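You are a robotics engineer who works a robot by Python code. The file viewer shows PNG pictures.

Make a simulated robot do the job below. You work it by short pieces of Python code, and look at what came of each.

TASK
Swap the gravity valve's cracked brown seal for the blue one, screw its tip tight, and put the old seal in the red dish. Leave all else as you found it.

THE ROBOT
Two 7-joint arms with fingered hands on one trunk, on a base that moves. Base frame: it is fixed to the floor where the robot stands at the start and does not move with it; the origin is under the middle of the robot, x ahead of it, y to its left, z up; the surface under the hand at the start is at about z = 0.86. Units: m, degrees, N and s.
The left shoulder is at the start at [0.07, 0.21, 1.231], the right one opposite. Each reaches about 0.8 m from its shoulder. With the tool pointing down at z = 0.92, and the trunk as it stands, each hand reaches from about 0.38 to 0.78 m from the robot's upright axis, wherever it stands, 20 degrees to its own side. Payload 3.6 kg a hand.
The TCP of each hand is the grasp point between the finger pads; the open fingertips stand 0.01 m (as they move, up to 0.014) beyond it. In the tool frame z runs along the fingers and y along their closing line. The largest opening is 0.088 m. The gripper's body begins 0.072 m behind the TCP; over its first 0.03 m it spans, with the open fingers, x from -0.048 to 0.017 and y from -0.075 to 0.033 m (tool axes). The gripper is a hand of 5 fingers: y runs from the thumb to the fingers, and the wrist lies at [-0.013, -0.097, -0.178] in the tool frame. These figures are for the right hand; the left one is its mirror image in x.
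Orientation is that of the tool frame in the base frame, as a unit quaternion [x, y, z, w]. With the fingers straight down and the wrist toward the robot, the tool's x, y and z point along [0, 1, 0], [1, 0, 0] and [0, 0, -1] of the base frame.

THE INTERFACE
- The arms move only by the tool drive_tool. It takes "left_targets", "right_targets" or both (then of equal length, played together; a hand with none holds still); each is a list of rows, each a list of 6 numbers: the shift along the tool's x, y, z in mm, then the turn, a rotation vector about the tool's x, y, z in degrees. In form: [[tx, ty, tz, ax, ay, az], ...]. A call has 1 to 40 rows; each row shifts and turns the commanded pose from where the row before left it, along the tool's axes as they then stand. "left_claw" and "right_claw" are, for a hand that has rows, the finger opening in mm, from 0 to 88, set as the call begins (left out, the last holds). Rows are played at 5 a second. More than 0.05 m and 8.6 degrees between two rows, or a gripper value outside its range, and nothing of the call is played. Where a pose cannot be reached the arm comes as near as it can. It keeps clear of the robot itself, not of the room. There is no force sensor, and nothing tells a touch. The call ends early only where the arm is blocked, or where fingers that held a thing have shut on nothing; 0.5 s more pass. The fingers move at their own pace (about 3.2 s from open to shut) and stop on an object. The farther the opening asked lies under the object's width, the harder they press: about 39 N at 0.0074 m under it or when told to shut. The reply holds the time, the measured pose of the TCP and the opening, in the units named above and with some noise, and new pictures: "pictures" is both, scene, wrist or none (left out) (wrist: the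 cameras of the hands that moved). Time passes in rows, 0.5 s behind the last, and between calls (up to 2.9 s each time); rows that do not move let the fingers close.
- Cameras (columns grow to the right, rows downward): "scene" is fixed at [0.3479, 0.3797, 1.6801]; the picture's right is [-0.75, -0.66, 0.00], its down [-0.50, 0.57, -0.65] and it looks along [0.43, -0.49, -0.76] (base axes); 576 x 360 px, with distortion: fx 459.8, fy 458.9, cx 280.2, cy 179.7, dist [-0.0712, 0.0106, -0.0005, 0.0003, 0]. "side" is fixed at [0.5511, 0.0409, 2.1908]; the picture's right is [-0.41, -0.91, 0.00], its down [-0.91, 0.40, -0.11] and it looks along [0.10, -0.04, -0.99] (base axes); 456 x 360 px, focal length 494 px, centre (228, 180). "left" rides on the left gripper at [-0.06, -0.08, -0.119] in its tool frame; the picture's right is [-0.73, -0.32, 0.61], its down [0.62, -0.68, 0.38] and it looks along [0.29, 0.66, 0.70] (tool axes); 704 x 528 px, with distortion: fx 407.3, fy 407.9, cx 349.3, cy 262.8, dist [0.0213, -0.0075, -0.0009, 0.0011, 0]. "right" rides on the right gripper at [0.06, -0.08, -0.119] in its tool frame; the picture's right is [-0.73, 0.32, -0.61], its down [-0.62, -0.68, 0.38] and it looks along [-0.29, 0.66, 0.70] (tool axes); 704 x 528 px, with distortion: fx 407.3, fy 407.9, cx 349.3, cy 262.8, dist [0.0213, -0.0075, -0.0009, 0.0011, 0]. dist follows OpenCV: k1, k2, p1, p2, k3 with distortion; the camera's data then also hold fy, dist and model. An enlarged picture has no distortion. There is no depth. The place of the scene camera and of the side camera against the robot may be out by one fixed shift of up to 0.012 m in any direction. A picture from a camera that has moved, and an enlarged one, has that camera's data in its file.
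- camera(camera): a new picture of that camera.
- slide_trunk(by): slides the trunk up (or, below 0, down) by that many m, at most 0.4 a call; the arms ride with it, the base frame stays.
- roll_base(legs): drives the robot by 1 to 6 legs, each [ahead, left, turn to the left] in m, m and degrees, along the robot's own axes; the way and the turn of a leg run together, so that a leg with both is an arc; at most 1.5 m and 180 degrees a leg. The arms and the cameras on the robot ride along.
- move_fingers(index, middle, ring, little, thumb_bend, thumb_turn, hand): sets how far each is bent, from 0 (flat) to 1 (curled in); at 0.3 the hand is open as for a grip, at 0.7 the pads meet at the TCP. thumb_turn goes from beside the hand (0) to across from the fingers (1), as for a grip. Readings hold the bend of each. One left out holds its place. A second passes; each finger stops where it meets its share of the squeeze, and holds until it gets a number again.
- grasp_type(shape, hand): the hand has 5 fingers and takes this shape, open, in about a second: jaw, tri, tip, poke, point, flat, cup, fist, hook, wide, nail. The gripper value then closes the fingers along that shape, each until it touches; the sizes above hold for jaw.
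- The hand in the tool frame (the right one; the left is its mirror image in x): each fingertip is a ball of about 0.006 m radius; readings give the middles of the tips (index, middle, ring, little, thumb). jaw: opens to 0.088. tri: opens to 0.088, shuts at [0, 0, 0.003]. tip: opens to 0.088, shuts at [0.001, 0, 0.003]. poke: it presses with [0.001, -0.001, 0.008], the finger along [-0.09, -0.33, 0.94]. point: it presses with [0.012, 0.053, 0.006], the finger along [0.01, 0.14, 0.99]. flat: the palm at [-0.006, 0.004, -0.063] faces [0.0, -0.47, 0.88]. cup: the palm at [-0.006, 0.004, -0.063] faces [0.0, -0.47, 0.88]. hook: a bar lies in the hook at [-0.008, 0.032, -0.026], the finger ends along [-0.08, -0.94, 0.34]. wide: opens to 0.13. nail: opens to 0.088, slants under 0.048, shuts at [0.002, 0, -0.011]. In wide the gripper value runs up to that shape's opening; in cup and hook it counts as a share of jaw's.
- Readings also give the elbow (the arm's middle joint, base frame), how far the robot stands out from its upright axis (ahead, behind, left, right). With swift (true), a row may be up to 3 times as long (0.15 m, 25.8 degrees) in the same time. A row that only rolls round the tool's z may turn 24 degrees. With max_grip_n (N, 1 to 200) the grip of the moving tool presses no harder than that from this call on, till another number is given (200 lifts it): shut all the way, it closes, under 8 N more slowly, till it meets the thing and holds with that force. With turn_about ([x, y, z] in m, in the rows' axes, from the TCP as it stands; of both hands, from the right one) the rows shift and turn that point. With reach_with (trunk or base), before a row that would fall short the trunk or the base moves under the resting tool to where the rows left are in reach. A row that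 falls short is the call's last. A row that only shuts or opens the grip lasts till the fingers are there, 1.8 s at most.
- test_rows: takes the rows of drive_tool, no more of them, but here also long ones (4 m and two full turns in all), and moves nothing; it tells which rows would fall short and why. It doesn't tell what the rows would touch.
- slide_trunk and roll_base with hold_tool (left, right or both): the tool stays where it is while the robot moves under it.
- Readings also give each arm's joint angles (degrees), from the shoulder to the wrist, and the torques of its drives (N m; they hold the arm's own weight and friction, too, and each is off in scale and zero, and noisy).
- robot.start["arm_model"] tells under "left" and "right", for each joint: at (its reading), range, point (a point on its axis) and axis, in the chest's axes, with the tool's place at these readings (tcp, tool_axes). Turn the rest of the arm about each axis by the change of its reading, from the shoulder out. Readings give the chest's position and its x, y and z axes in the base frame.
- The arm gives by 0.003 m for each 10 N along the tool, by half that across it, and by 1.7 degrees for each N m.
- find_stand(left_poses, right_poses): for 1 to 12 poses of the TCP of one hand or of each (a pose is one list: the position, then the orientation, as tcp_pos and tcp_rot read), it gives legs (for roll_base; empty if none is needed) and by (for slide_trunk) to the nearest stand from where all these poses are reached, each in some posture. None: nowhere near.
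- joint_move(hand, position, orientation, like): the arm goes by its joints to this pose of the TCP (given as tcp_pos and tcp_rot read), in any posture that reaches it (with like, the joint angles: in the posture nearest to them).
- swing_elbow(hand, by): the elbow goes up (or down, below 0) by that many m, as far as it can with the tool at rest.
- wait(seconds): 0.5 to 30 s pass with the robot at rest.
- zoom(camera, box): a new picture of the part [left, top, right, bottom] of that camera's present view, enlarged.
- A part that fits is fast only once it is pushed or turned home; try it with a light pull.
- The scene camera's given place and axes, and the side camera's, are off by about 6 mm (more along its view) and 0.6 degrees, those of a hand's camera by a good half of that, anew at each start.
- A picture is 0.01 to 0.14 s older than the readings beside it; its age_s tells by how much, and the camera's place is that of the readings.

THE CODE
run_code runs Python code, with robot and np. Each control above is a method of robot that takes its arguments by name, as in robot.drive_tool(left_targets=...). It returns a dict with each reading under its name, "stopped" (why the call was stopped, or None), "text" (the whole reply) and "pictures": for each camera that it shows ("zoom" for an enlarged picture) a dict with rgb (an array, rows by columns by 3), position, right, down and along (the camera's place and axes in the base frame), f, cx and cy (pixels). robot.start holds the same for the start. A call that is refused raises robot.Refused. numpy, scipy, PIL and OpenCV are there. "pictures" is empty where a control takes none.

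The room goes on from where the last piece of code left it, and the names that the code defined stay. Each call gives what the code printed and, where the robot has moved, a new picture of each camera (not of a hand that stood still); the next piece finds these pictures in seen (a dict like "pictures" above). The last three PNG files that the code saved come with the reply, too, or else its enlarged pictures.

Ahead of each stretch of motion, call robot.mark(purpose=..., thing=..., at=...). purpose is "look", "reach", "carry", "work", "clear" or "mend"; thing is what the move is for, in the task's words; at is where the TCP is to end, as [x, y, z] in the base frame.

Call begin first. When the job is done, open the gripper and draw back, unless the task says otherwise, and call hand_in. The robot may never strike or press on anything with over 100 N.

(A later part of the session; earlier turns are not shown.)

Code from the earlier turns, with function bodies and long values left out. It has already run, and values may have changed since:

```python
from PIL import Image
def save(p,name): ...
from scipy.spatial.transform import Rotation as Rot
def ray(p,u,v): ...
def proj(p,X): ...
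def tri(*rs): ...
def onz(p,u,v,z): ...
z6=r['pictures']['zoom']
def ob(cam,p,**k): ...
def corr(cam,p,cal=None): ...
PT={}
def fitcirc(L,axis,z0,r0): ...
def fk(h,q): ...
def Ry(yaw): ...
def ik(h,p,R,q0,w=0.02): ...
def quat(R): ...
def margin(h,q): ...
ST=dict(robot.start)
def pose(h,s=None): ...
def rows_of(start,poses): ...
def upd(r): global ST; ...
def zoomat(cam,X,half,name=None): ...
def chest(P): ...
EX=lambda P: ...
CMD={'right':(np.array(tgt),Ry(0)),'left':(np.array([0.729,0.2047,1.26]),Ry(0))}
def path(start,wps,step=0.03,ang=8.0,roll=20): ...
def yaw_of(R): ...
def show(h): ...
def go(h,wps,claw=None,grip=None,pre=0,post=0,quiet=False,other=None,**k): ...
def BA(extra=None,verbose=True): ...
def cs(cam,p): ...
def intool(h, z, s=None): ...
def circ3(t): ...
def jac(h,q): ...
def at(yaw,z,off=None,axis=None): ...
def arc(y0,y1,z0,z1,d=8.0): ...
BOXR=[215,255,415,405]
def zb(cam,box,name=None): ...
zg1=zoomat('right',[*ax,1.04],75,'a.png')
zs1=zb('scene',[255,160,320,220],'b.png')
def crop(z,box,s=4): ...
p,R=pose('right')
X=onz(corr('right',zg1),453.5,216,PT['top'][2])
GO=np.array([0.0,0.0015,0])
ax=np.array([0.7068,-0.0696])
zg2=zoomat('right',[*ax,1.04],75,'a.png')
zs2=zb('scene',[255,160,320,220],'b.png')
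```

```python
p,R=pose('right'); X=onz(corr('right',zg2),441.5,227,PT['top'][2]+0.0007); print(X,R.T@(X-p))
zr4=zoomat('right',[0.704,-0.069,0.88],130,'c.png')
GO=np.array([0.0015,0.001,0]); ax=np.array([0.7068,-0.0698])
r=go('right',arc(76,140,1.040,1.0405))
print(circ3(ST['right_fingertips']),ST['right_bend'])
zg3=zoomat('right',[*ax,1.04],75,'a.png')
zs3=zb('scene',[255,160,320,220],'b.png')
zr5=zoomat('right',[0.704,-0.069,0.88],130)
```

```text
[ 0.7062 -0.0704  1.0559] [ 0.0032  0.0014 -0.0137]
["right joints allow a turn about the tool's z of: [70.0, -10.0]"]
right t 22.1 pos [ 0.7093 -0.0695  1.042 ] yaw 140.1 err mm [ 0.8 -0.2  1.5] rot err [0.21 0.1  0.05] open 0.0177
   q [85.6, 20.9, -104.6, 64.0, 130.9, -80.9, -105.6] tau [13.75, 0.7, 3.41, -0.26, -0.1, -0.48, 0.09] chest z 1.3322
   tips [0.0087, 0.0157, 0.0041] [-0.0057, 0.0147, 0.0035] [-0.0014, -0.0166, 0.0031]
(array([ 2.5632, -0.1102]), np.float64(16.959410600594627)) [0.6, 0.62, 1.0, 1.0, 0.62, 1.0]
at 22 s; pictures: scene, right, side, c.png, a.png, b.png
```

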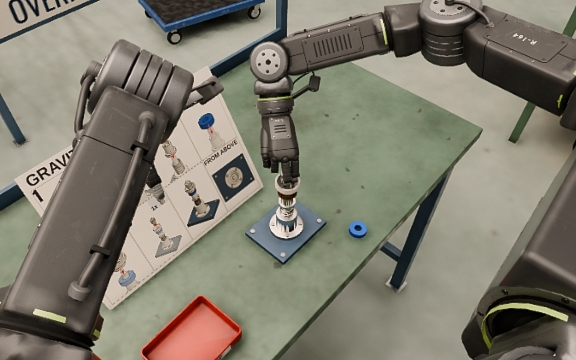

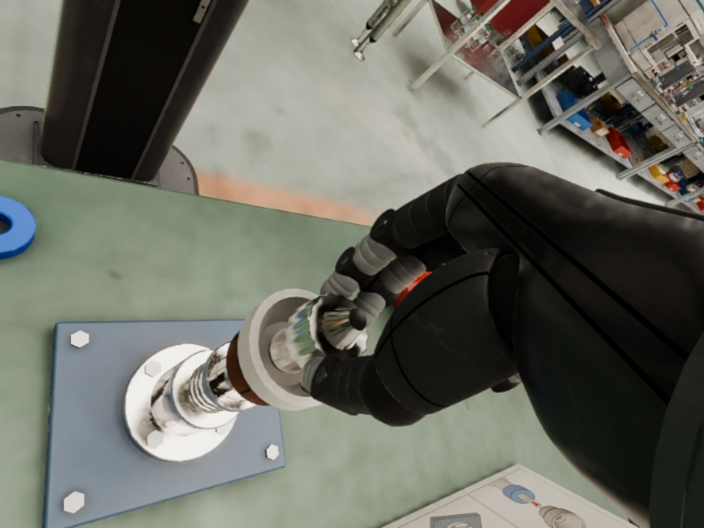

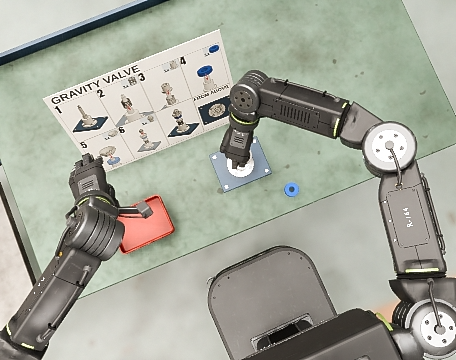

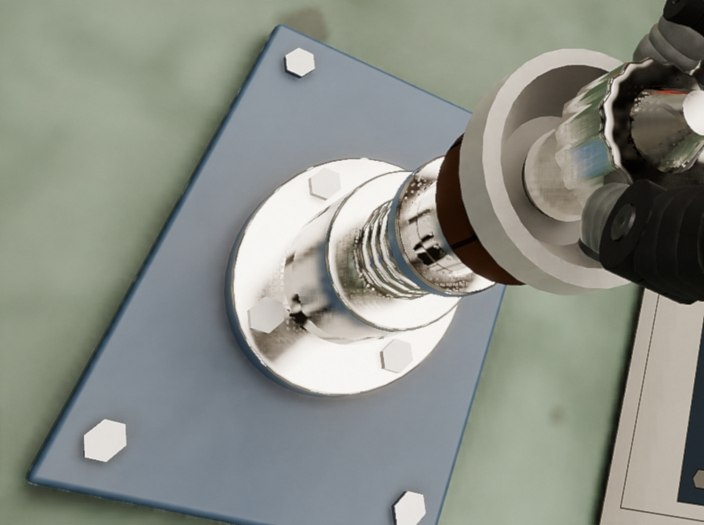

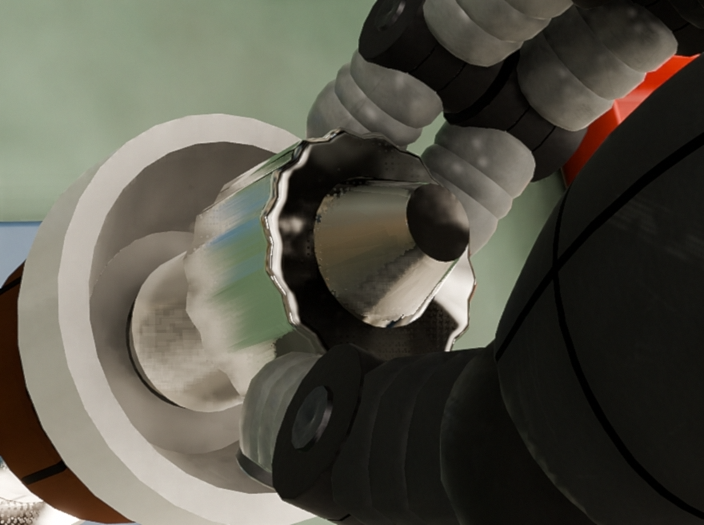

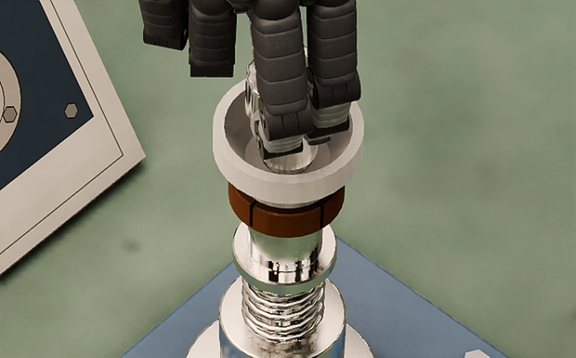

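```python
ob('right',zr4,D=(299.5,61.5),C=(105.5,440),B=(410.5,509))
save(zr5,'c.png')
robot.mark(purpose='work',thing="gravity valve's tip (unscrew)",at=[*ax,1.040])
pc=CMD['right'][0].copy()
r=go('right',[(pc,Ry(-52)),at(-60,1.0385)],claw=42,pre=1)
zs4=zb('scene',[255,160,320,220])
zg4=zoomat('right',[*ax,1.04],75,'a.png')
r=go('right',[],claw=0,grip=12,post=1)
print(circ3(ST['right_fingertips']),ST['right_bend'])
r=go('right',arc(-60,28,1.0385,1.041))
print(circ3(ST['right_fingertips']),ST['right_bend'])
zs5=zb('scene',[255,160,320,220])
Image.fromarray(np.hstack([crop(z,(230,20,350,190),3) for z in (z6,zs2,zs5)])).save('b.png')
```

```text
['right hand out of reach, approached as far as the arm can: row 3 (row 3: joint 5, 6 at its end (1 is at the shoulder); short by 0.002 m and 19.0 degrees)', "right joints allow a turn about the tool's z of: [80.0, 0.0]"]
right t 24.5 pos [ 0.7072 -0.0707  1.0398] yaw 158.6 err mm [ 2.2 -1.   1.3] rot err [   0.55   -0.32 -141.44] open 0.0416
   q [100.6, 4.8, -142.6, 57.5, 162.8, -80.5, -136.0] tau [14.52, 0.27, 2.99, -2.6, 0.14, -0.28, 0.1] chest z 1.3303
   tips [0.0071, 0.0271, 0.004] [-0.007, 0.0266, 0.004] [-0.0006, -0.0271, 0.0028]
["right joints allow a turn about the tool's z of: [80.0, 0.0]"]
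right t 27.2 pos [ 0.7068 -0.0689  1.0406] yaw 158.5 err mm [1.8 0.8 2.1] rot err [   0.41   -0.36 -141.51] open 0.0176
   q [100.7, 5.0, -142.5, 58.0, 162.7, -80.3, -135.8] tau [15.66, 2.36, 1.97, -2.59, -0.29, -0.56, 0.11] chest z 1.3315
   tips [0.0079, 0.0156, 0.0036] [-0.007, 0.0149, 0.0027] [0.0001, -0.0185, 0.0025]
(array([ 1.2045, -0.8106]), np.float64(17.723884085313475)) [0.61, 0.62, 1.0, 1.0, 0.6, 1.0]
['right hand out of reach, approached as far as the arm can: row 1 (row 1: joint 5, 6 at its end (1 is at the shoulder); short by 0.001 m and 6.0 degrees)', "right joints allow a turn about the tool's z of: [90.0, 0.0]"]
right t 28.0 pos [ 0.7053 -0.0704  1.0411] yaw 160.5 err mm [-1.3  1.2  0.1] rot err [ -0.67  -0.27 132.46] open 0.0176
   q [101.5, 4.2, -144.2, 58.5, 163.7, -80.1, -138.2] tau [14.42, 0.87, 1.94, -2.45, 0.05, -0.9, 0.18] chest z 1.3309
   tips [0.0073, 0.0132, 0.0038] [-0.0072, 0.0143, 0.0035] [0.0001, -0.0182, 0.003]
(array([-1.0993, -1.3995]), np.float64(16.843220377317664)) [0.62, 0.63, 1.0, 1.0, 0.6, 1.0]
at 28 s; pictures: scene, right, side, c.png, a.png, b.png
```

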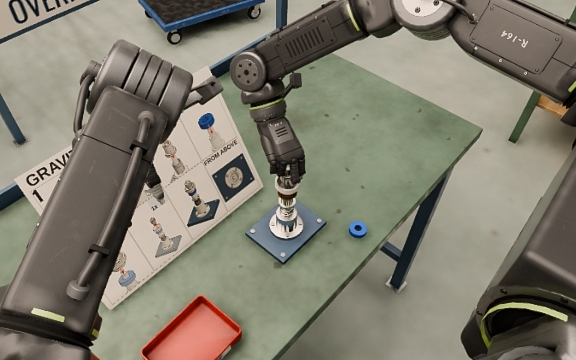

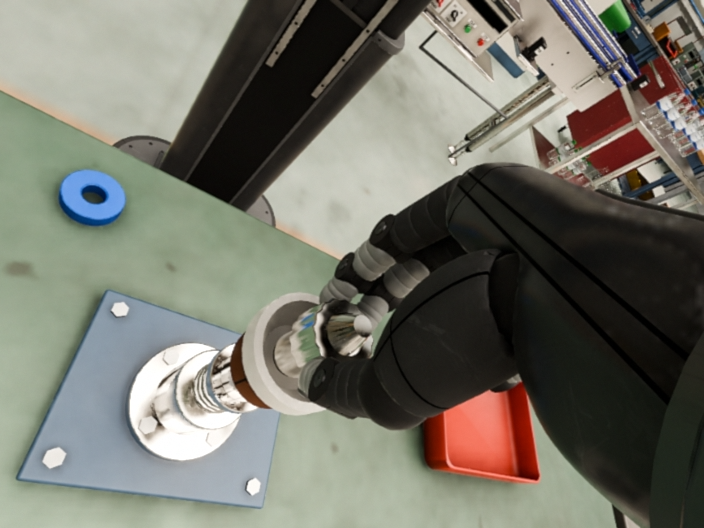

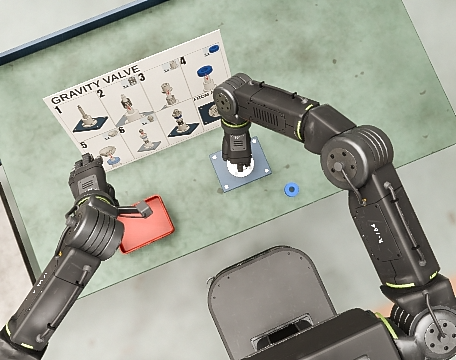

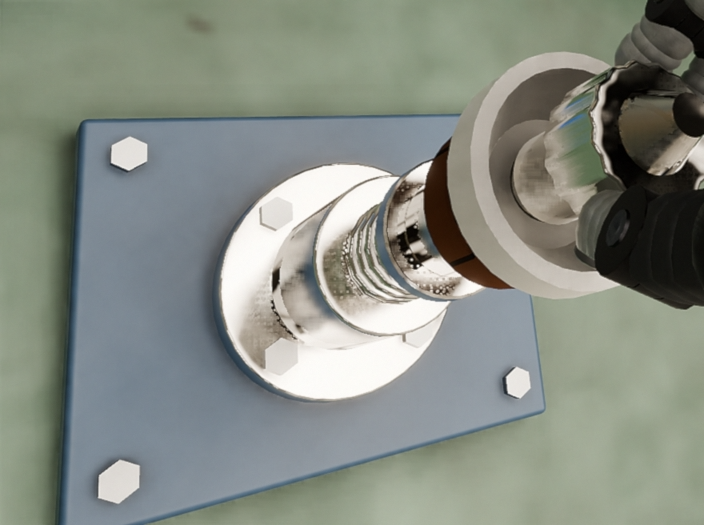

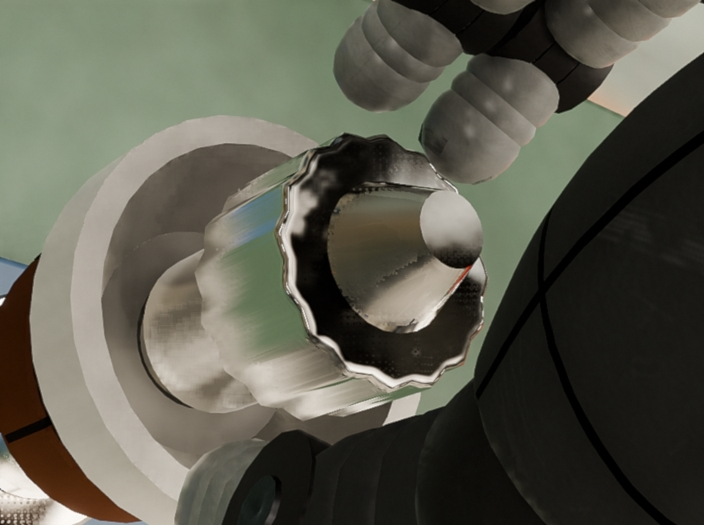

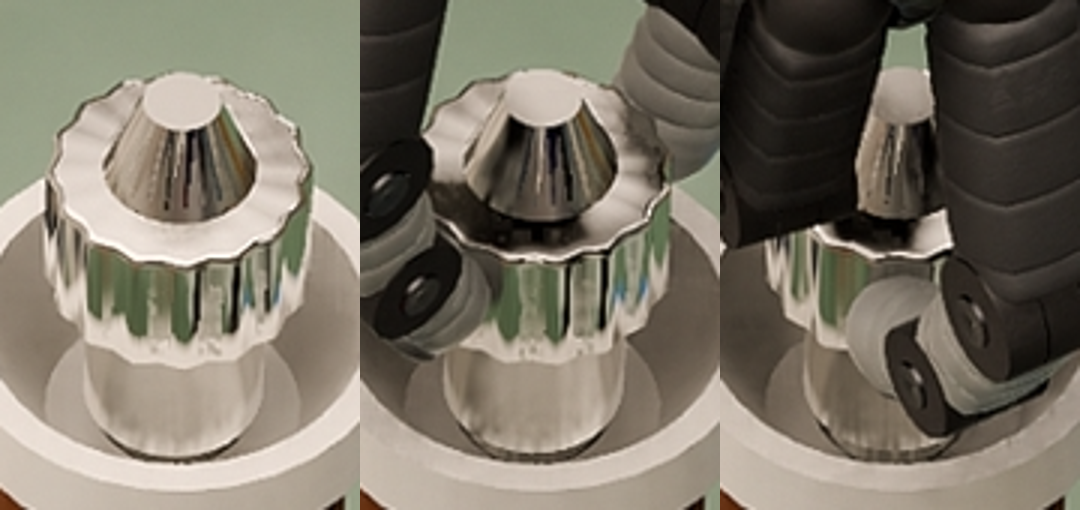

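```python
ob('right',zr5,C=(129.5,152.5),B=(120,482),A=(517.5,382.5))
_go=go
def go(h,wps,**k):
    r=_go(h,wps,**k)
    if r.get('stopped') or 'out of reach' in r['text']:
        CMD[h]=pose(h); raise RuntimeError('fell short or stopped')
    return r
CMD['right']=pose('right')
robot.mark(purpose='mend',thing="gravity valve's tip (wind the open hand back)",at=[*ax,1.040])
pc,Rc=CMD['right']
Rz=lambda a:Rot.from_euler('z',a,degrees=True).as_matrix()
r=go('right',[(pc,Rc@Rz(100)),(pc,Rc@Rz(200))],claw=42,pre=1)
zs4=zb('scene',[255,160,320,220],'b.png')
zg4=zoomat('right',[*ax,1.04],75,'a.png')
BA(EX)
```

```text
['right hand out of reach, approached as far as the arm can: row 7 (row 7: joint 3 at its end (1 is at the shoulder); short by 0.0 m and 19.0 degrees)', "right joints allow a turn about the tool's z of: [0.0, 0.0]"]
right t 31.5 pos [ 0.7075 -0.0727  1.0405] yaw 58.9 err mm [ 2.2 -2.3 -0.6] rot err [-1.13 -0.01 98.43] open 0.0418
   q [114.8, 24.7, -146.8, 104.7, 88.9, -5.3, 19.1] tau [13.03, 0.09, 4.12, -1.21, -0.05, 0.43, 0.08] chest z 1.3311
   tips [0.007, 0.0274, 0.0025] [-0.0072, 0.0271, 0.0034] [-0.0005, -0.028, 0.0028]
Traceback (most recent call last):
  File "code22", line 13, in <module>
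    r=go('right',[(pc,Rc@Rz(100)),(pc,Rc@Rz(200))],claw=42,pre=1)
  File "code22", line 7, in go
    CMD[h]=pose(h); raise RuntimeError('fell short or stopped')
                    ^^^^^^^^^^^^^^^^^^^^^^^^^^^^^^^^^^^^^^^^^^^
RuntimeError: fell short or stopped
at 32 s; pictures: scene, right, side
```

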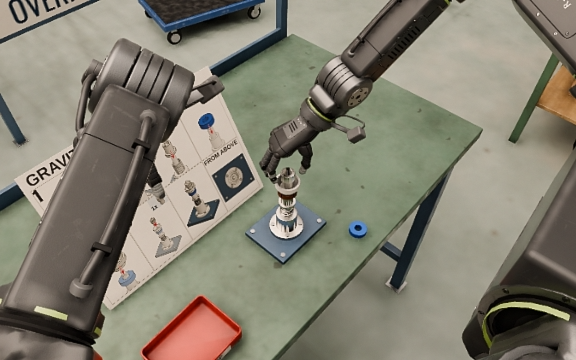

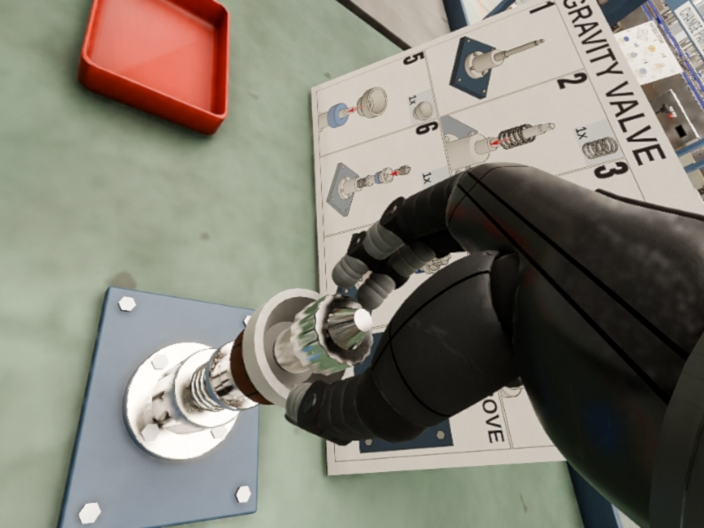

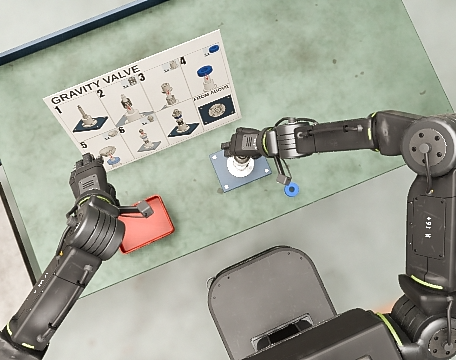

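```python
print(ST['right_elbow'], fk('right',[94.2, 38.2, -116.1, 96.9, 110.8, -32.1, -32.2])[2][3]+ST['chest position'])
r=upd(robot.swing_elbow(hand='right',by=-0.14)); show('right'); print(ST['right_elbow'])
P=path(CMD['right'],[at(51,1.039),(at(51,1.039)[0],Ry(-52)),at(-60,1.039)]+arc(-60,140,1.039,1.041))
print(len(P),robot.test_rows(right_targets=rows_of(CMD['right'],P))['text'])
zs4=zb('scene',[255,160,320,220])
Image.fromarray(np.hstack([crop(z,(230,20,350,190),3) for z in (z6,zs2,zs4)])).save('b.png')
BA(EX)
```

```text
[0.538, -0.3251, 1.4286] [ 0.5275 -0.3793  1.3381]
right t 32.9 pos [ 0.706  -0.0714  1.0403] yaw 58.8 err mm [-1.5  1.3 -0.2] rot err [-0.14 -0.08 -0.11] open 0.0418
   q [83.1, 43.1, -101.6, 104.9, 75.1, -38.6, 7.6] tau [11.64, 1.29, 6.2, 1.12, -0.17, 0.54, 0.04] chest z 1.3309
   tips [0.007, 0.0274, 0.0025] [-0.0072, 0.0271, 0.0034] [-0.0005, -0.028, 0.0028]
[0.5099, -0.3986, 1.2954]
33 every row is in reach
right fingertips at the last pose, as now bent (base frame): [[0.681, -0.054, 1.038], [0.69, -0.044, 1.038], [0.724, -0.054, 1.087], [0.731, -0.047, 1.093], [0.728, -0.084, 1.038]]
cost 13.048547818994383 85
scene [ 2.0872 -2.111   2.146 ] [0.4038 0.6247 0.1686] sd [3.0369 3.4385 4.0317]
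side [ 3.3416 -0.4058 -2.2328] [0.1672 0.0438 0.1112] sd [3.6449 3.7763 4.1932]
right [1.4433 1.4078 0.9511] [ 0.0498  0.0796 -0.1608] sd [1.0805 0.7883 1.2808]
left [-1.1415 -0.5593  4.6104] [-0.1879 -0.3928 -0.0305] sd [1.6801 1.551  1.8757]
A [ 0.7519 -0.0133  0.876 ] [0.4459 0.4443 1.8469]
blue [ 0.5883 -0.1674  0.8728] [0.5494 0.5495 1.9661]
spot1 [ 0.6505 -0.1845  0.8606] [0.7098 0.7286 1.9229]
top [ 0.7069 -0.0699  1.0552] [0.3389 0.344  1.6871]
at 33 s; pictures: scene, side, b.png
```

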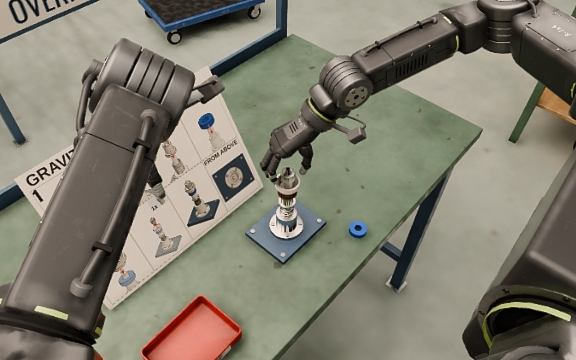

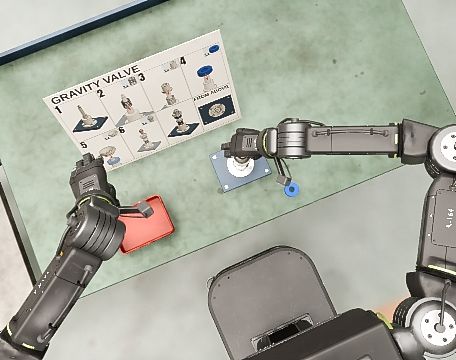

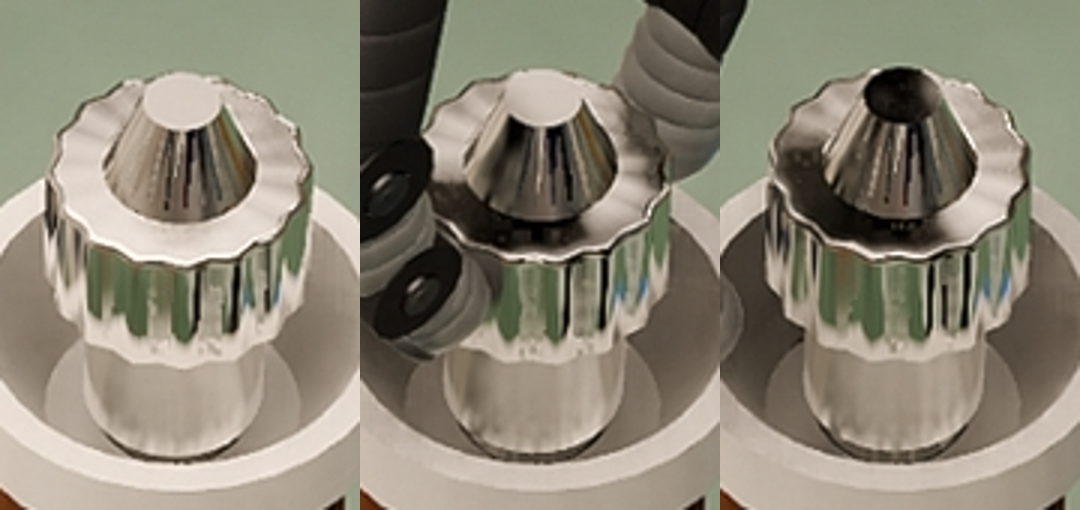

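```python
ax=np.array([0.7069,-0.0699])
CMD['right']=(np.array([0.7065,-0.0718,1.0404]),pose('right')[1])
robot.mark(purpose='work',thing="gravity valve's tip (unscrew)",at=[*ax,1.040])
pc=at(-60,1.039)[0]
r=go('right',[(pc,Ry(51)),(pc,Ry(-60))],claw=36)
zg4=zoomat('right',[*ax,1.04],75,'a.png')
```

```text
["right joints allow a turn about the tool's z of: [40.0, -110.0]"]
right t 34.9 pos [ 0.7044 -0.0677  1.0396] yaw -59.7 err mm [-0.7  2.1  0.6] rot err [0.47 0.01 0.27] open 0.0366
   q [106.1, 5.0, -130.6, 95.7, 82.2, -80.7, 149.2] tau [13.51, 0.87, 3.76, -1.5, -0.27, -0.39, 0.03] chest z 1.331
   tips [0.0067, 0.024, 0.0026] [-0.007, 0.0238, 0.0033] [0.0001, -0.024, 0.002]
at 35 s; pictures: scene, right, side, a.png
```

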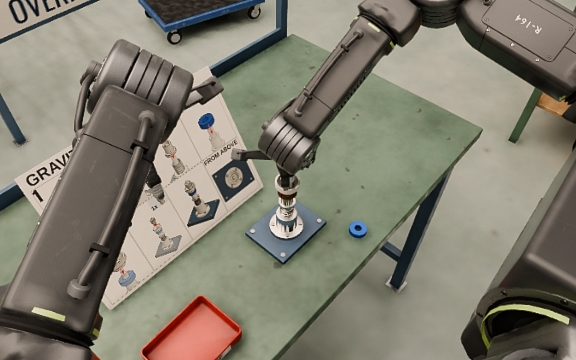

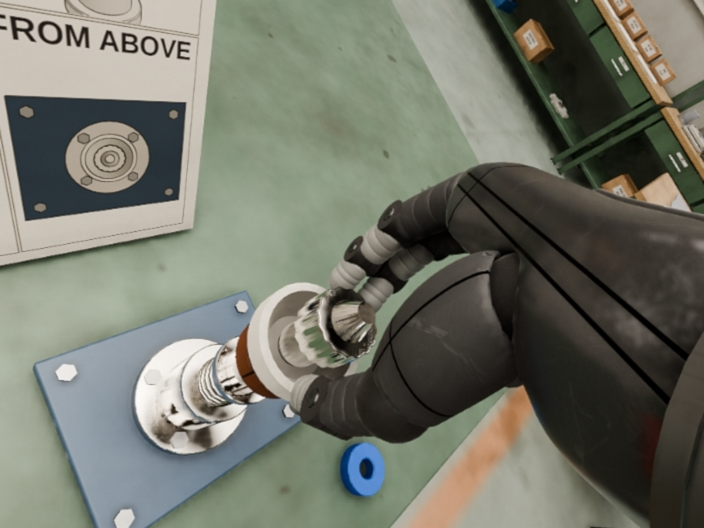

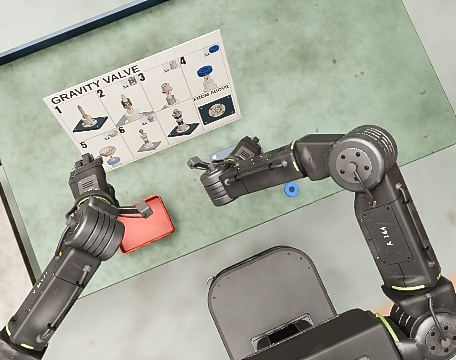

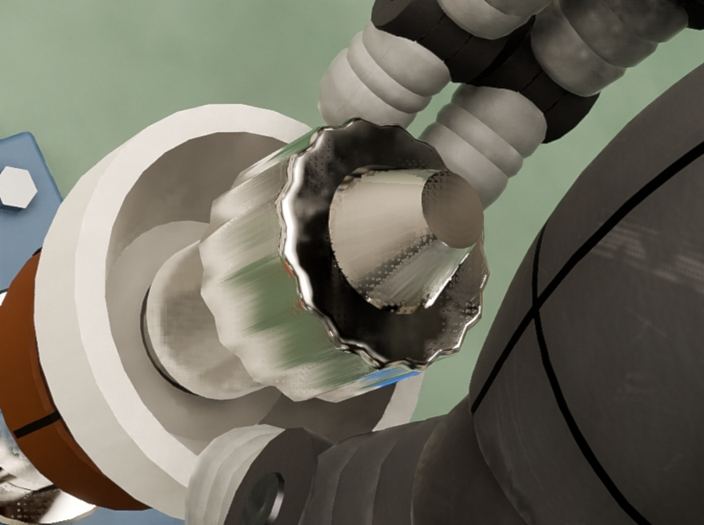

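```python
def nudge(h,dp=(0,0,0),dr=(0,0,0)):
    p,R=CMD[h]; CMD[h]=(p+np.array(dp)/1000,Rot.from_rotvec(np.radians(dr)).as_matrix()@R)
nudge('right',(-0.7,1.2,0),(0.5,0,0.2))
r=go('right',[at(-60,1.039)],claw=0,grip=12,post=4)
print(circ3(ST['right_fingertips']),ST['right_bend'])
r=go('right',arc(-60,36,1.039,1.041))
print(circ3(ST['right_fingertips']),ST['right_bend'])
zs5=zb('scene',[255,160,320,220])
zg5=zoomat('right',[*ax,1.04],75,'a.png')
Image.fromarray(np.hstack([crop(z,(230,20,350,190),3) for z in (z6,zs4,zs5)])).save('b.png')
```

```text
["right joints allow a turn about the tool's z of: [40.0, -110.0]"]
right t 36.5 pos [ 0.705  -0.069   1.0385] yaw -60.2 err mm [-0.1  0.8 -0.5] rot err [-0.39  0.13 -0.2 ] open 0.0239
   q [106.6, 3.6, -132.0, 94.7, 83.7, -80.1, 149.0] tau [13.32, 0.89, 3.93, -1.59, -0.45, -0.35, 0.12] chest z 1.3311
   tips [0.0068, 0.0195, 0.0036] [-0.0067, 0.0165, 0.0032] [-0.0001, -0.0161, 0.0016]
(array([3.6867, 1.6347]), np.float64(18.134501465230347)) [0.59, 0.6, 0.97, 0.98, 0.6, 1.0]
["right joints allow a turn about the tool's z of: [140.0, -20.0]"]
right t 39.5 pos [ 0.7065 -0.0724  1.0402] yaw 36.0 err mm [-0.5 -0.7 -0.8] rot err [-0.36  0.05 -0.  ] open 0.0206
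   q [101.7, 35.5, -126.0, 111.0, 49.5, -35.2, 64.5] tau [14.01, 0.14, 7.73, -1.03, -0.65, 0.66, 0.09] chest z 1.3317
   tips [0.0083, 0.0171, 0.0024] [-0.0081, 0.0156, 0.0033] [0.001, -0.016, 0.0026]
(array([1.4812, 1.2489]), np.float64(17.25556967321178)) [0.6, 0.61, 1.0, 1.0, 0.62, 1.0]
at 40 s; pictures: scene, right, side, a.png, b.png
```

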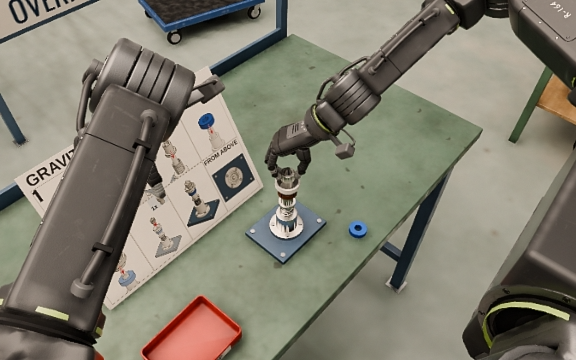

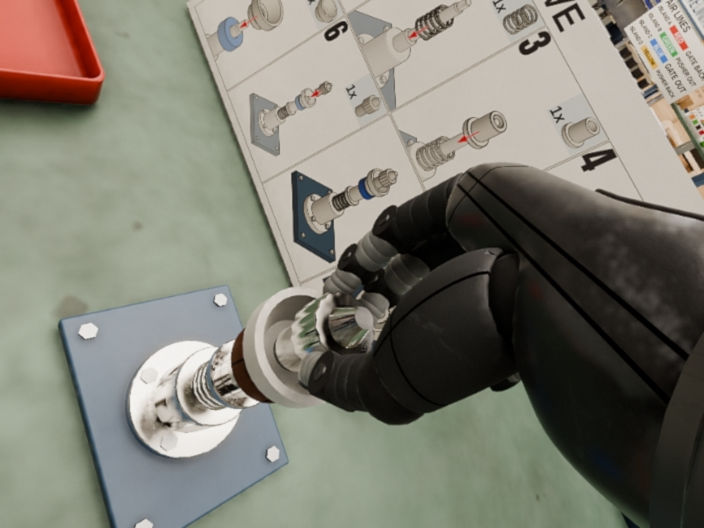

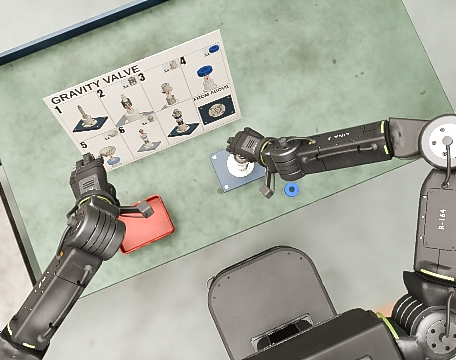

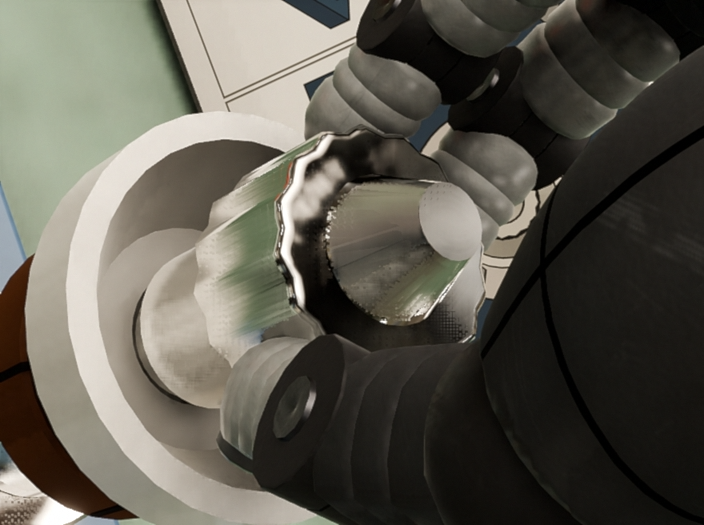

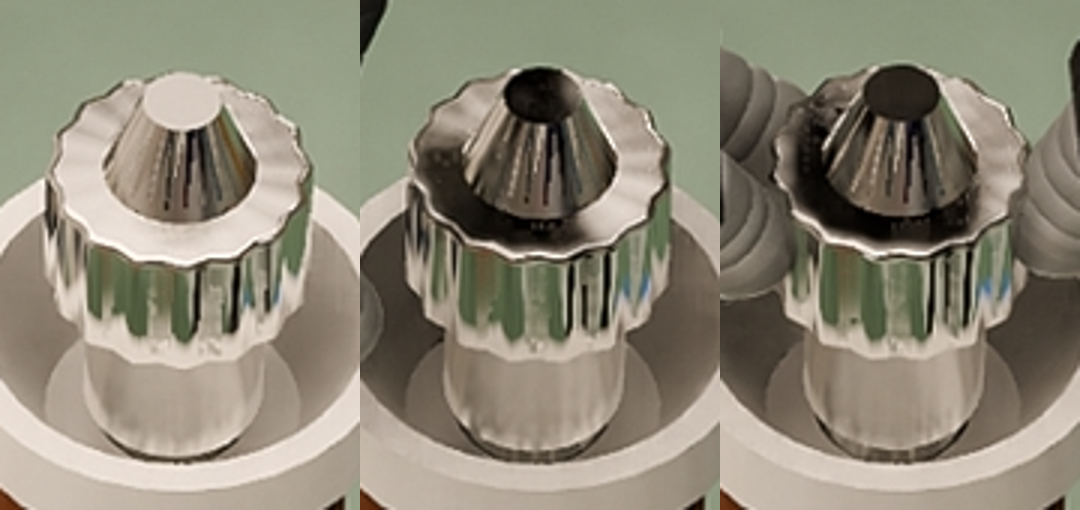

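```python
r=go('right',arc(36,132,1.041,1.0425))
print(circ3(ST['right_fingertips']),ST['right_bend'])
zs6=zb('scene',[255,160,320,220])
zg6=zoomat('right',[*ax,1.04],75,'a.png')
Image.fromarray(np.hstack([crop(z,(230,20,350,190),3) for z in (zs3,zs5,zs6)])).save('b.png')
pc=at(-60,1.0395)[0]
P=path(CMD['right'],[(pc,Ry(124)),(pc,Ry(32)),(pc,Ry(-60))])
print(len(P),robot.test_rows(right_targets=rows_of(CMD['right'],P))['text'])
```

```text
["right joints allow a turn about the tool's z of: [60.0, -20.0]"]
right t 42.5 pos [ 0.7103 -0.0704  1.041 ] yaw 131.8 err mm [ 1.6 -0.8 -1.5] rot err [ 0.    0.   -0.16] open 0.0216
   q [84.6, 24.2, -102.2, 68.3, 128.7, -76.2, -97.2] tau [16.3, -1.47, 7.25, 0.41, 1.06, 0.29, -0.03] chest z 1.3299
   tips [0.0083, 0.0171, 0.0024] [-0.0073, 0.016, 0.003] [0.0, -0.0161, 0.0027]
(array([1.5865, 1.1409]), np.float64(17.313709204303187)) [0.6, 0.61, 1.0, 1.0, 0.6, 1.0]
11 every row is in reach
right fingertips at the last pose, as now bent (base frame): [[0.72, -0.08, 1.037], [0.706, -0.086, 1.037], [0.685, -0.077, 1.094], [0.676, -0.081, 1.098], [0.696, -0.055, 1.037]]
at 43 s; pictures: scene, right, side, a.png, b.png
```

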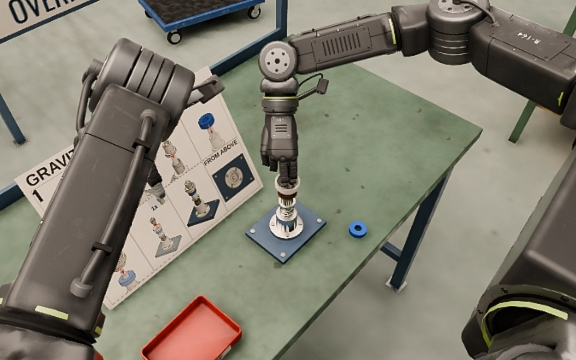

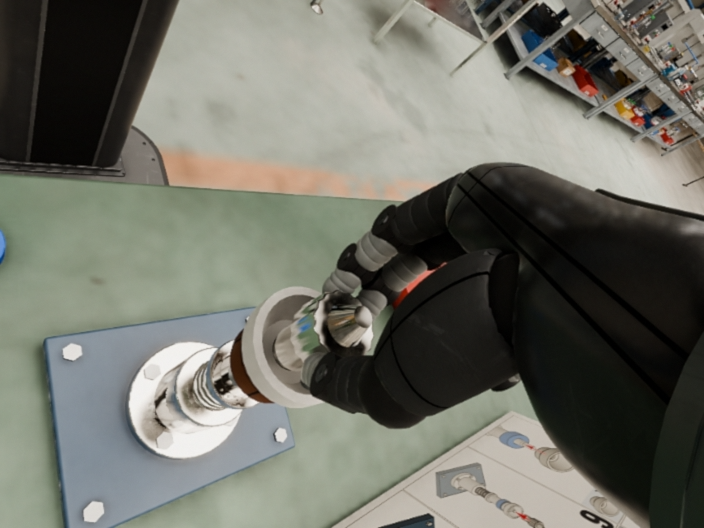

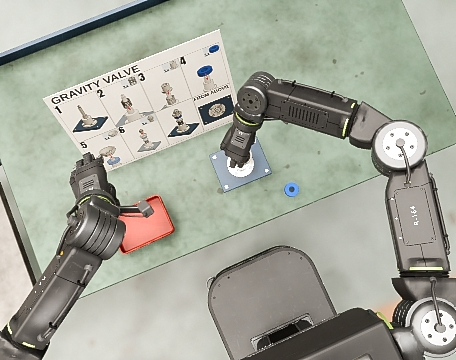

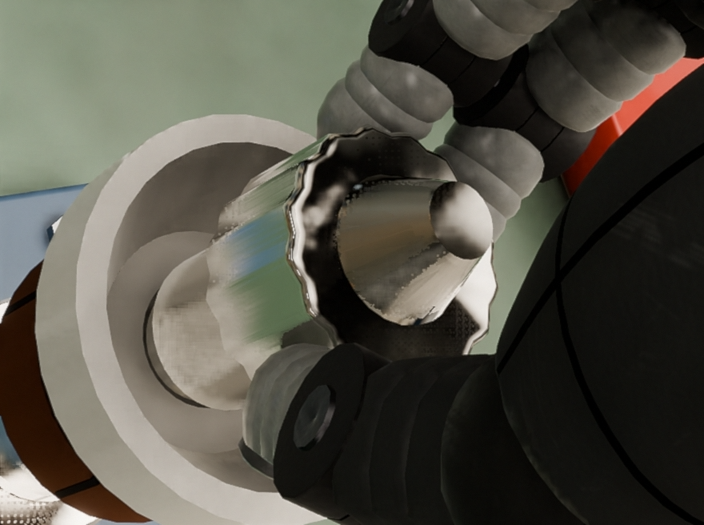

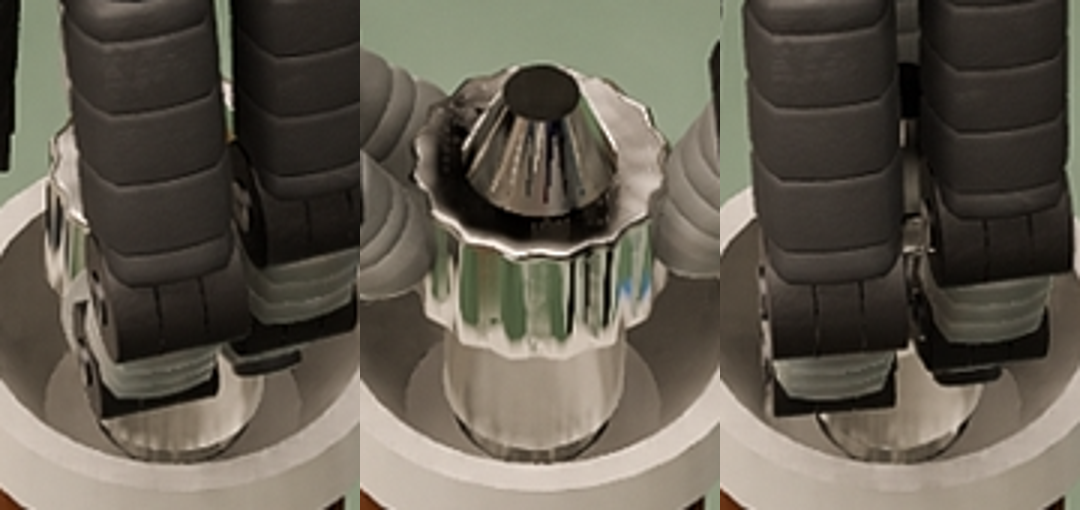

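```python
r=go('right',[(pc,Ry(124)),(pc,Ry(32)),(pc,Ry(-60))],claw=38,pre=1)
r=go('right',[],claw=0,grip=12,post=1)
print(circ3(ST['right_fingertips']),ST['right_bend'])
r=go('right',arc(-60,36,1.0395,1.042))
print(circ3(ST['right_fingertips']),ST['right_bend'])
zs7=zb('scene',[255,160,320,220])
zg7=zoomat('right',[*ax,1.04],75,'a.png')
Image.fromarray(np.hstack([crop(z,(230,20,350,190),3) for z in (z6,zs5,zs7)])).save('b.png')
```

```text
["right joints allow a turn about the tool's z of: [40.0, -110.0]"]
right t 46.7 pos [ 0.7044 -0.0687  1.041 ] yaw -60.2 err mm [-0.7  1.1  1.5] rot err [-0.1 -0.5 -0.2] open 0.0376
   q [106.3, 4.4, -131.2, 95.5, 82.6, -80.8, 149.7] tau [13.46, 0.93, 3.72, -1.48, -0.29, -0.39, 0.07] chest z 1.3304
   tips [0.0077, 0.0252, 0.0029] [-0.0079, 0.0246, 0.0034] [0.0003, -0.0258, 0.0027]
["right joints allow a turn about the tool's z of: [40.0, -110.0]"]
right t 48.6 pos [ 0.7043 -0.069   1.0405] yaw -60.2 err mm [-0.8  0.8  1. ] rot err [-0.3 -0.2 -0.2] open 0.0215
   q [106.2, 4.2, -131.2, 95.3, 82.8, -80.9, 149.6] tau [13.46, 0.46, 4.41, -1.41, -0.45, -0.14, 0.06] chest z 1.3304
   tips [0.0083, 0.0187, 0.0027] [-0.0076, 0.0162, 0.0031] [-0.0001, -0.0151, 0.0018]
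(array([2.7583, 2.1334]), np.float64(17.46887081884359)) [0.59, 0.6, 0.99, 1.0, 0.61, 1.0]
["right joints allow a turn about the tool's z of: [140.0, -20.0]"]
right t 51.6 pos [ 0.7069 -0.0729  1.0397] yaw 35.9 err mm [-0.1 -1.2 -2.3] rot err [-0.1 -0.2 -0.1] open 0.0205
   q [102.2, 35.6, -126.5, 111.5, 48.8, -35.0, 65.6] tau [13.66, -1.19, 6.93, 0.6, -0.3, 1.0, 0.14] chest z 1.3302
   tips [0.0083, 0.0187, 0.0027] [-0.0076, 0.0162, 0.0031] [0.0012, -0.0156, 0.0016]
(array([2.7861, 1.9565]), np.float64(17.628024315585122)) [0.59, 0.61, 1.0, 1.0, 0.61, 1.0]
at 52 s; pictures: scene, right, side, a.png, b.png
```

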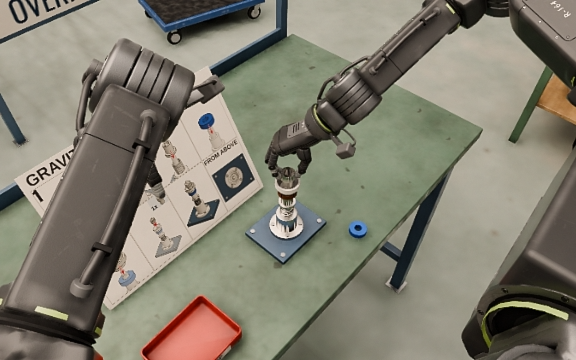

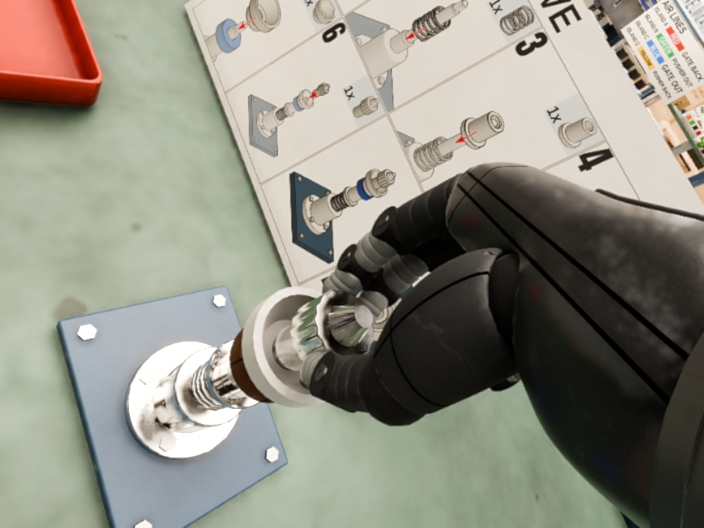

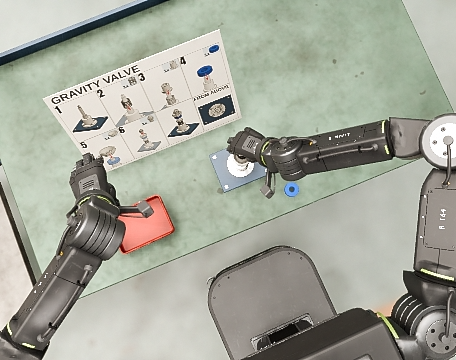

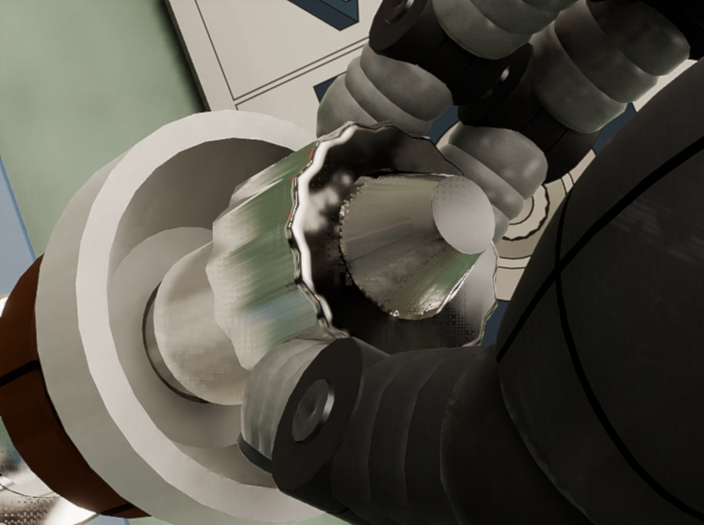

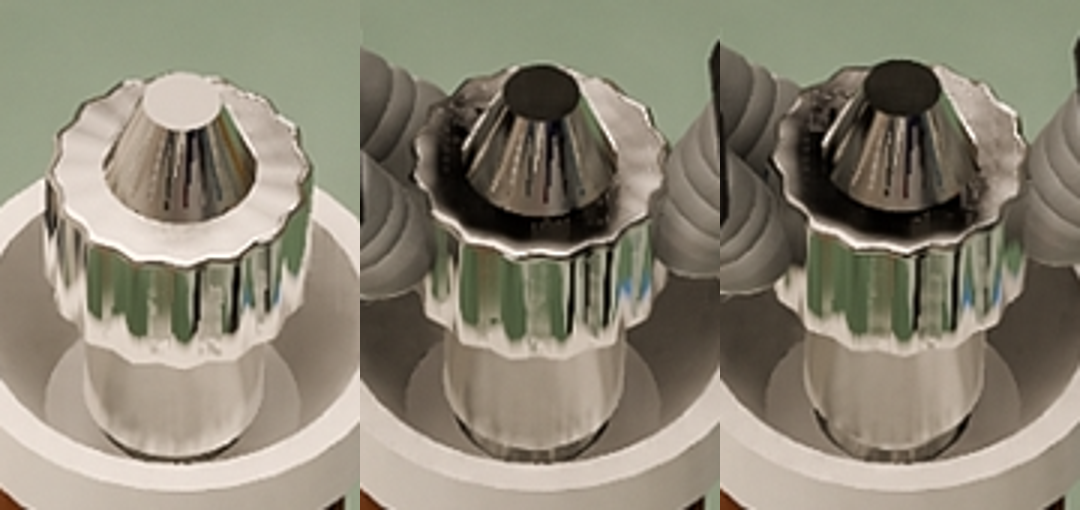

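```python
r=go('right',arc(36,132,1.042,1.0435))
print(circ3(ST['right_fingertips']),ST['right_bend'])
zs8=zb('scene',[255,160,320,220])
zg8=zoomat('right',[*ax,1.04],75,'a.png')
Image.fromarray(np.hstack([crop(z,(230,20,350,190),3) for z in (zs6,zs7,zs8)])).save('b.png')
```

```text
["right joints allow a turn about the tool's z of: [60.0, -20.0]"]
right t 54.6 pos [ 0.7083 -0.0686  1.042 ] yaw 131.8 err mm [-0.4  1.  -1.5] rot err [ 0.39  0.27 -0.16] open 0.0196
   q [85.0, 24.4, -102.9, 68.8, 129.6, -75.8, -97.5] tau [15.41, -1.32, 6.41, 1.76, 1.43, -0.45, 0.14] chest z 1.3312
   tips [0.008, 0.0169, 0.0026] [-0.0072, 0.0149, 0.003] [0.0013, -0.0166, 0.0028]
(array([2.4135, 0.5973]), np.float64(17.23330922012386)) [0.6, 0.62, 1.0, 1.0, 0.61, 1.0]
at 55 s; pictures: scene, right, side, a.png, b.png
```

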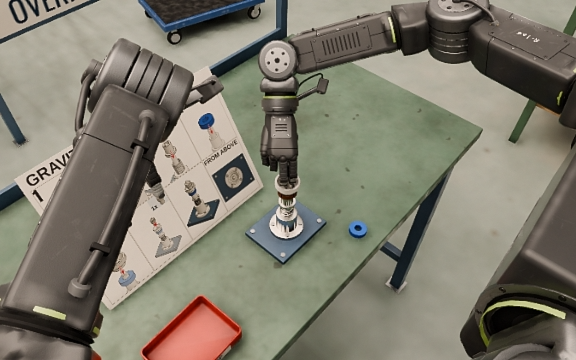

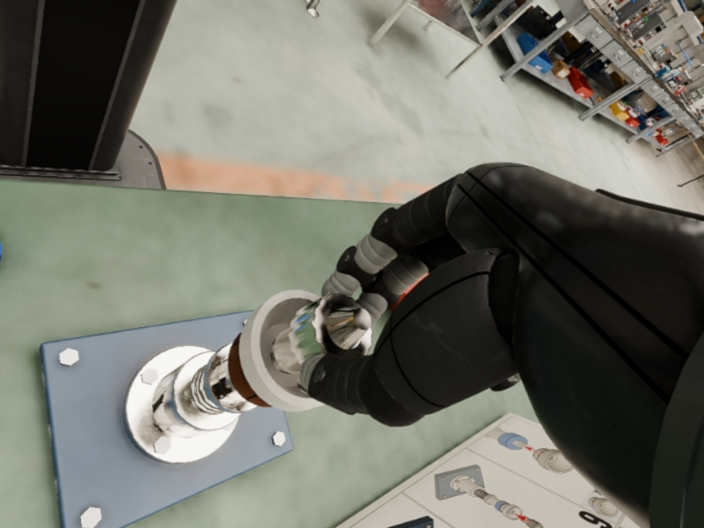

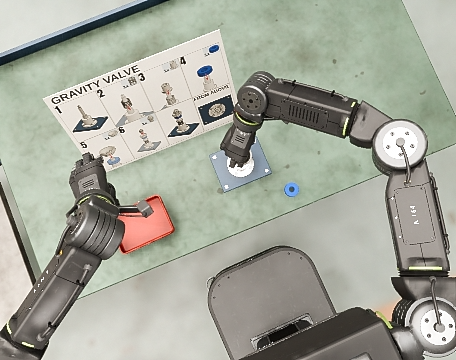

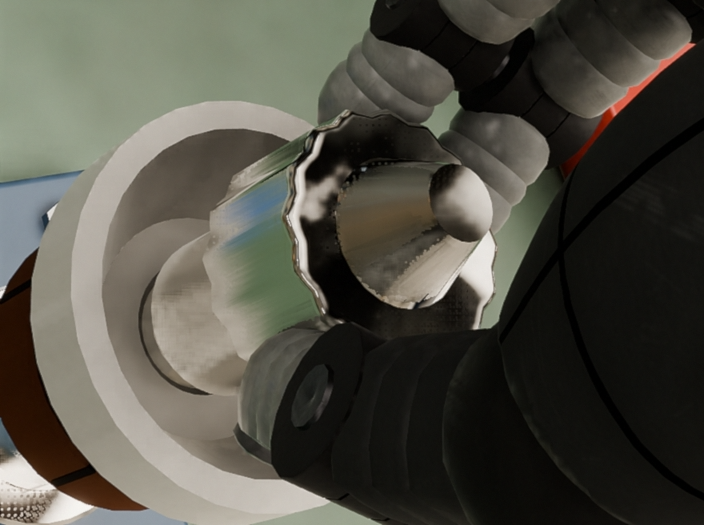

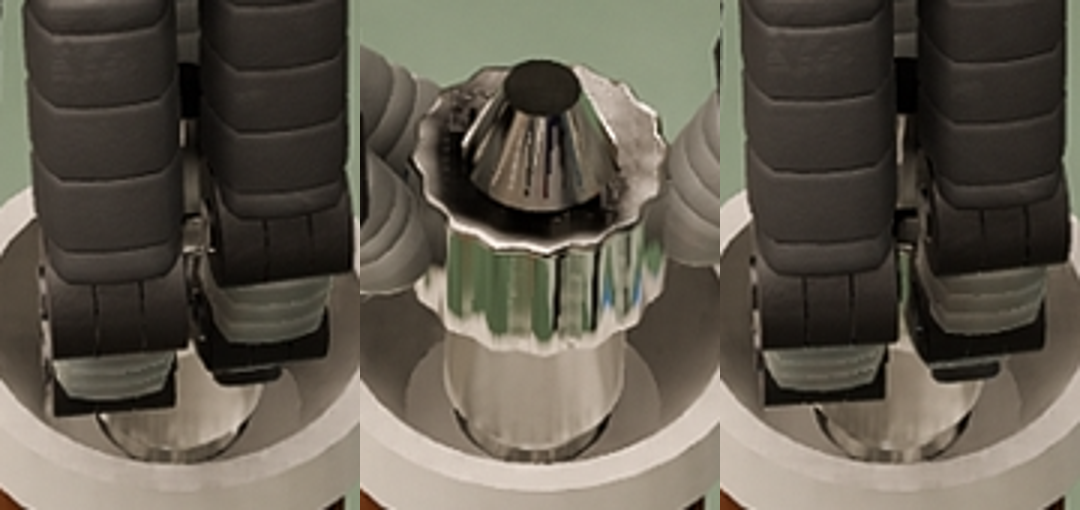

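```python
def windback(z):
    pc=at(-60,z)[0]; w=[(pc,Ry(124)),(pc,Ry(32)),(pc,Ry(-60))]
    t=robot.test_rows(right_targets=rows_of(CMD['right'],path(CMD['right'],w)))['text']
    assert t.startswith('every row'),t
    go('right',w,claw=38,pre=1,quiet=True)
    go('right',[],claw=0,grip=12,post=1); print(circ3(ST['right_fingertips']))
windback(1.0403)
r=go('right',arc(-60,36,1.0403,1.0428))
print(circ3(ST['right_fingertips']),ST['right_bend'])
zs9=zb('scene',[255,160,320,220])
zg9=zb('right',BOXR,'a.png')
Image.fromarray(np.hstack([crop(z,(230,20,350,190),3) for z in (z6,zs7,zs9)])).save('b.png')
```

```text
["right joints allow a turn about the tool's z of: [40.0, -110.0]"]
["right joints allow a turn about the tool's z of: [40.0, -110.0]"]
right t 60.7 pos [ 0.7031 -0.0679  1.0398] yaw -59.9 err mm [-2.   1.9 -0.5] rot err [-0.14  0.08  0.13] open 0.0237
   q [105.7, 4.7, -130.4, 95.3, 82.1, -81.5, 149.1] tau [13.68, 1.05, 4.19, -1.32, -0.44, -0.36, 0.11] chest z 1.3316
   tips [0.0073, 0.0195, 0.0024] [-0.0064, 0.0176, 0.003] [0.0005, -0.0143, 0.0016]
(array([2.6265, 2.8562]), np.float64(17.287492969917732))
["right joints allow a turn about the tool's z of: [140.0, -20.0]"]
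right t 63.7 pos [ 0.7053 -0.0732  1.0411] yaw 36.0 err mm [-1.7 -1.5 -1.7] rot err [-0.31 -0.1  -0.  ] open 0.0216
   q [102.8, 35.3, -126.9, 111.5, 49.4, -34.8, 65.3] tau [14.58, -0.73, 7.85, -0.38, -0.53, 1.07, 0.16] chest z 1.3308
   tips [0.0073, 0.019, 0.0026] [-0.0068, 0.017, 0.0034] [0.0005, -0.0151, 0.0024]
(array([2.4866, 2.2318]), np.float64(17.445331424663816)) [0.59, 0.6, 1.0, 1.0, 0.62, 1.0]
at 64 s; pictures: scene, right, side, a.png, b.png
```

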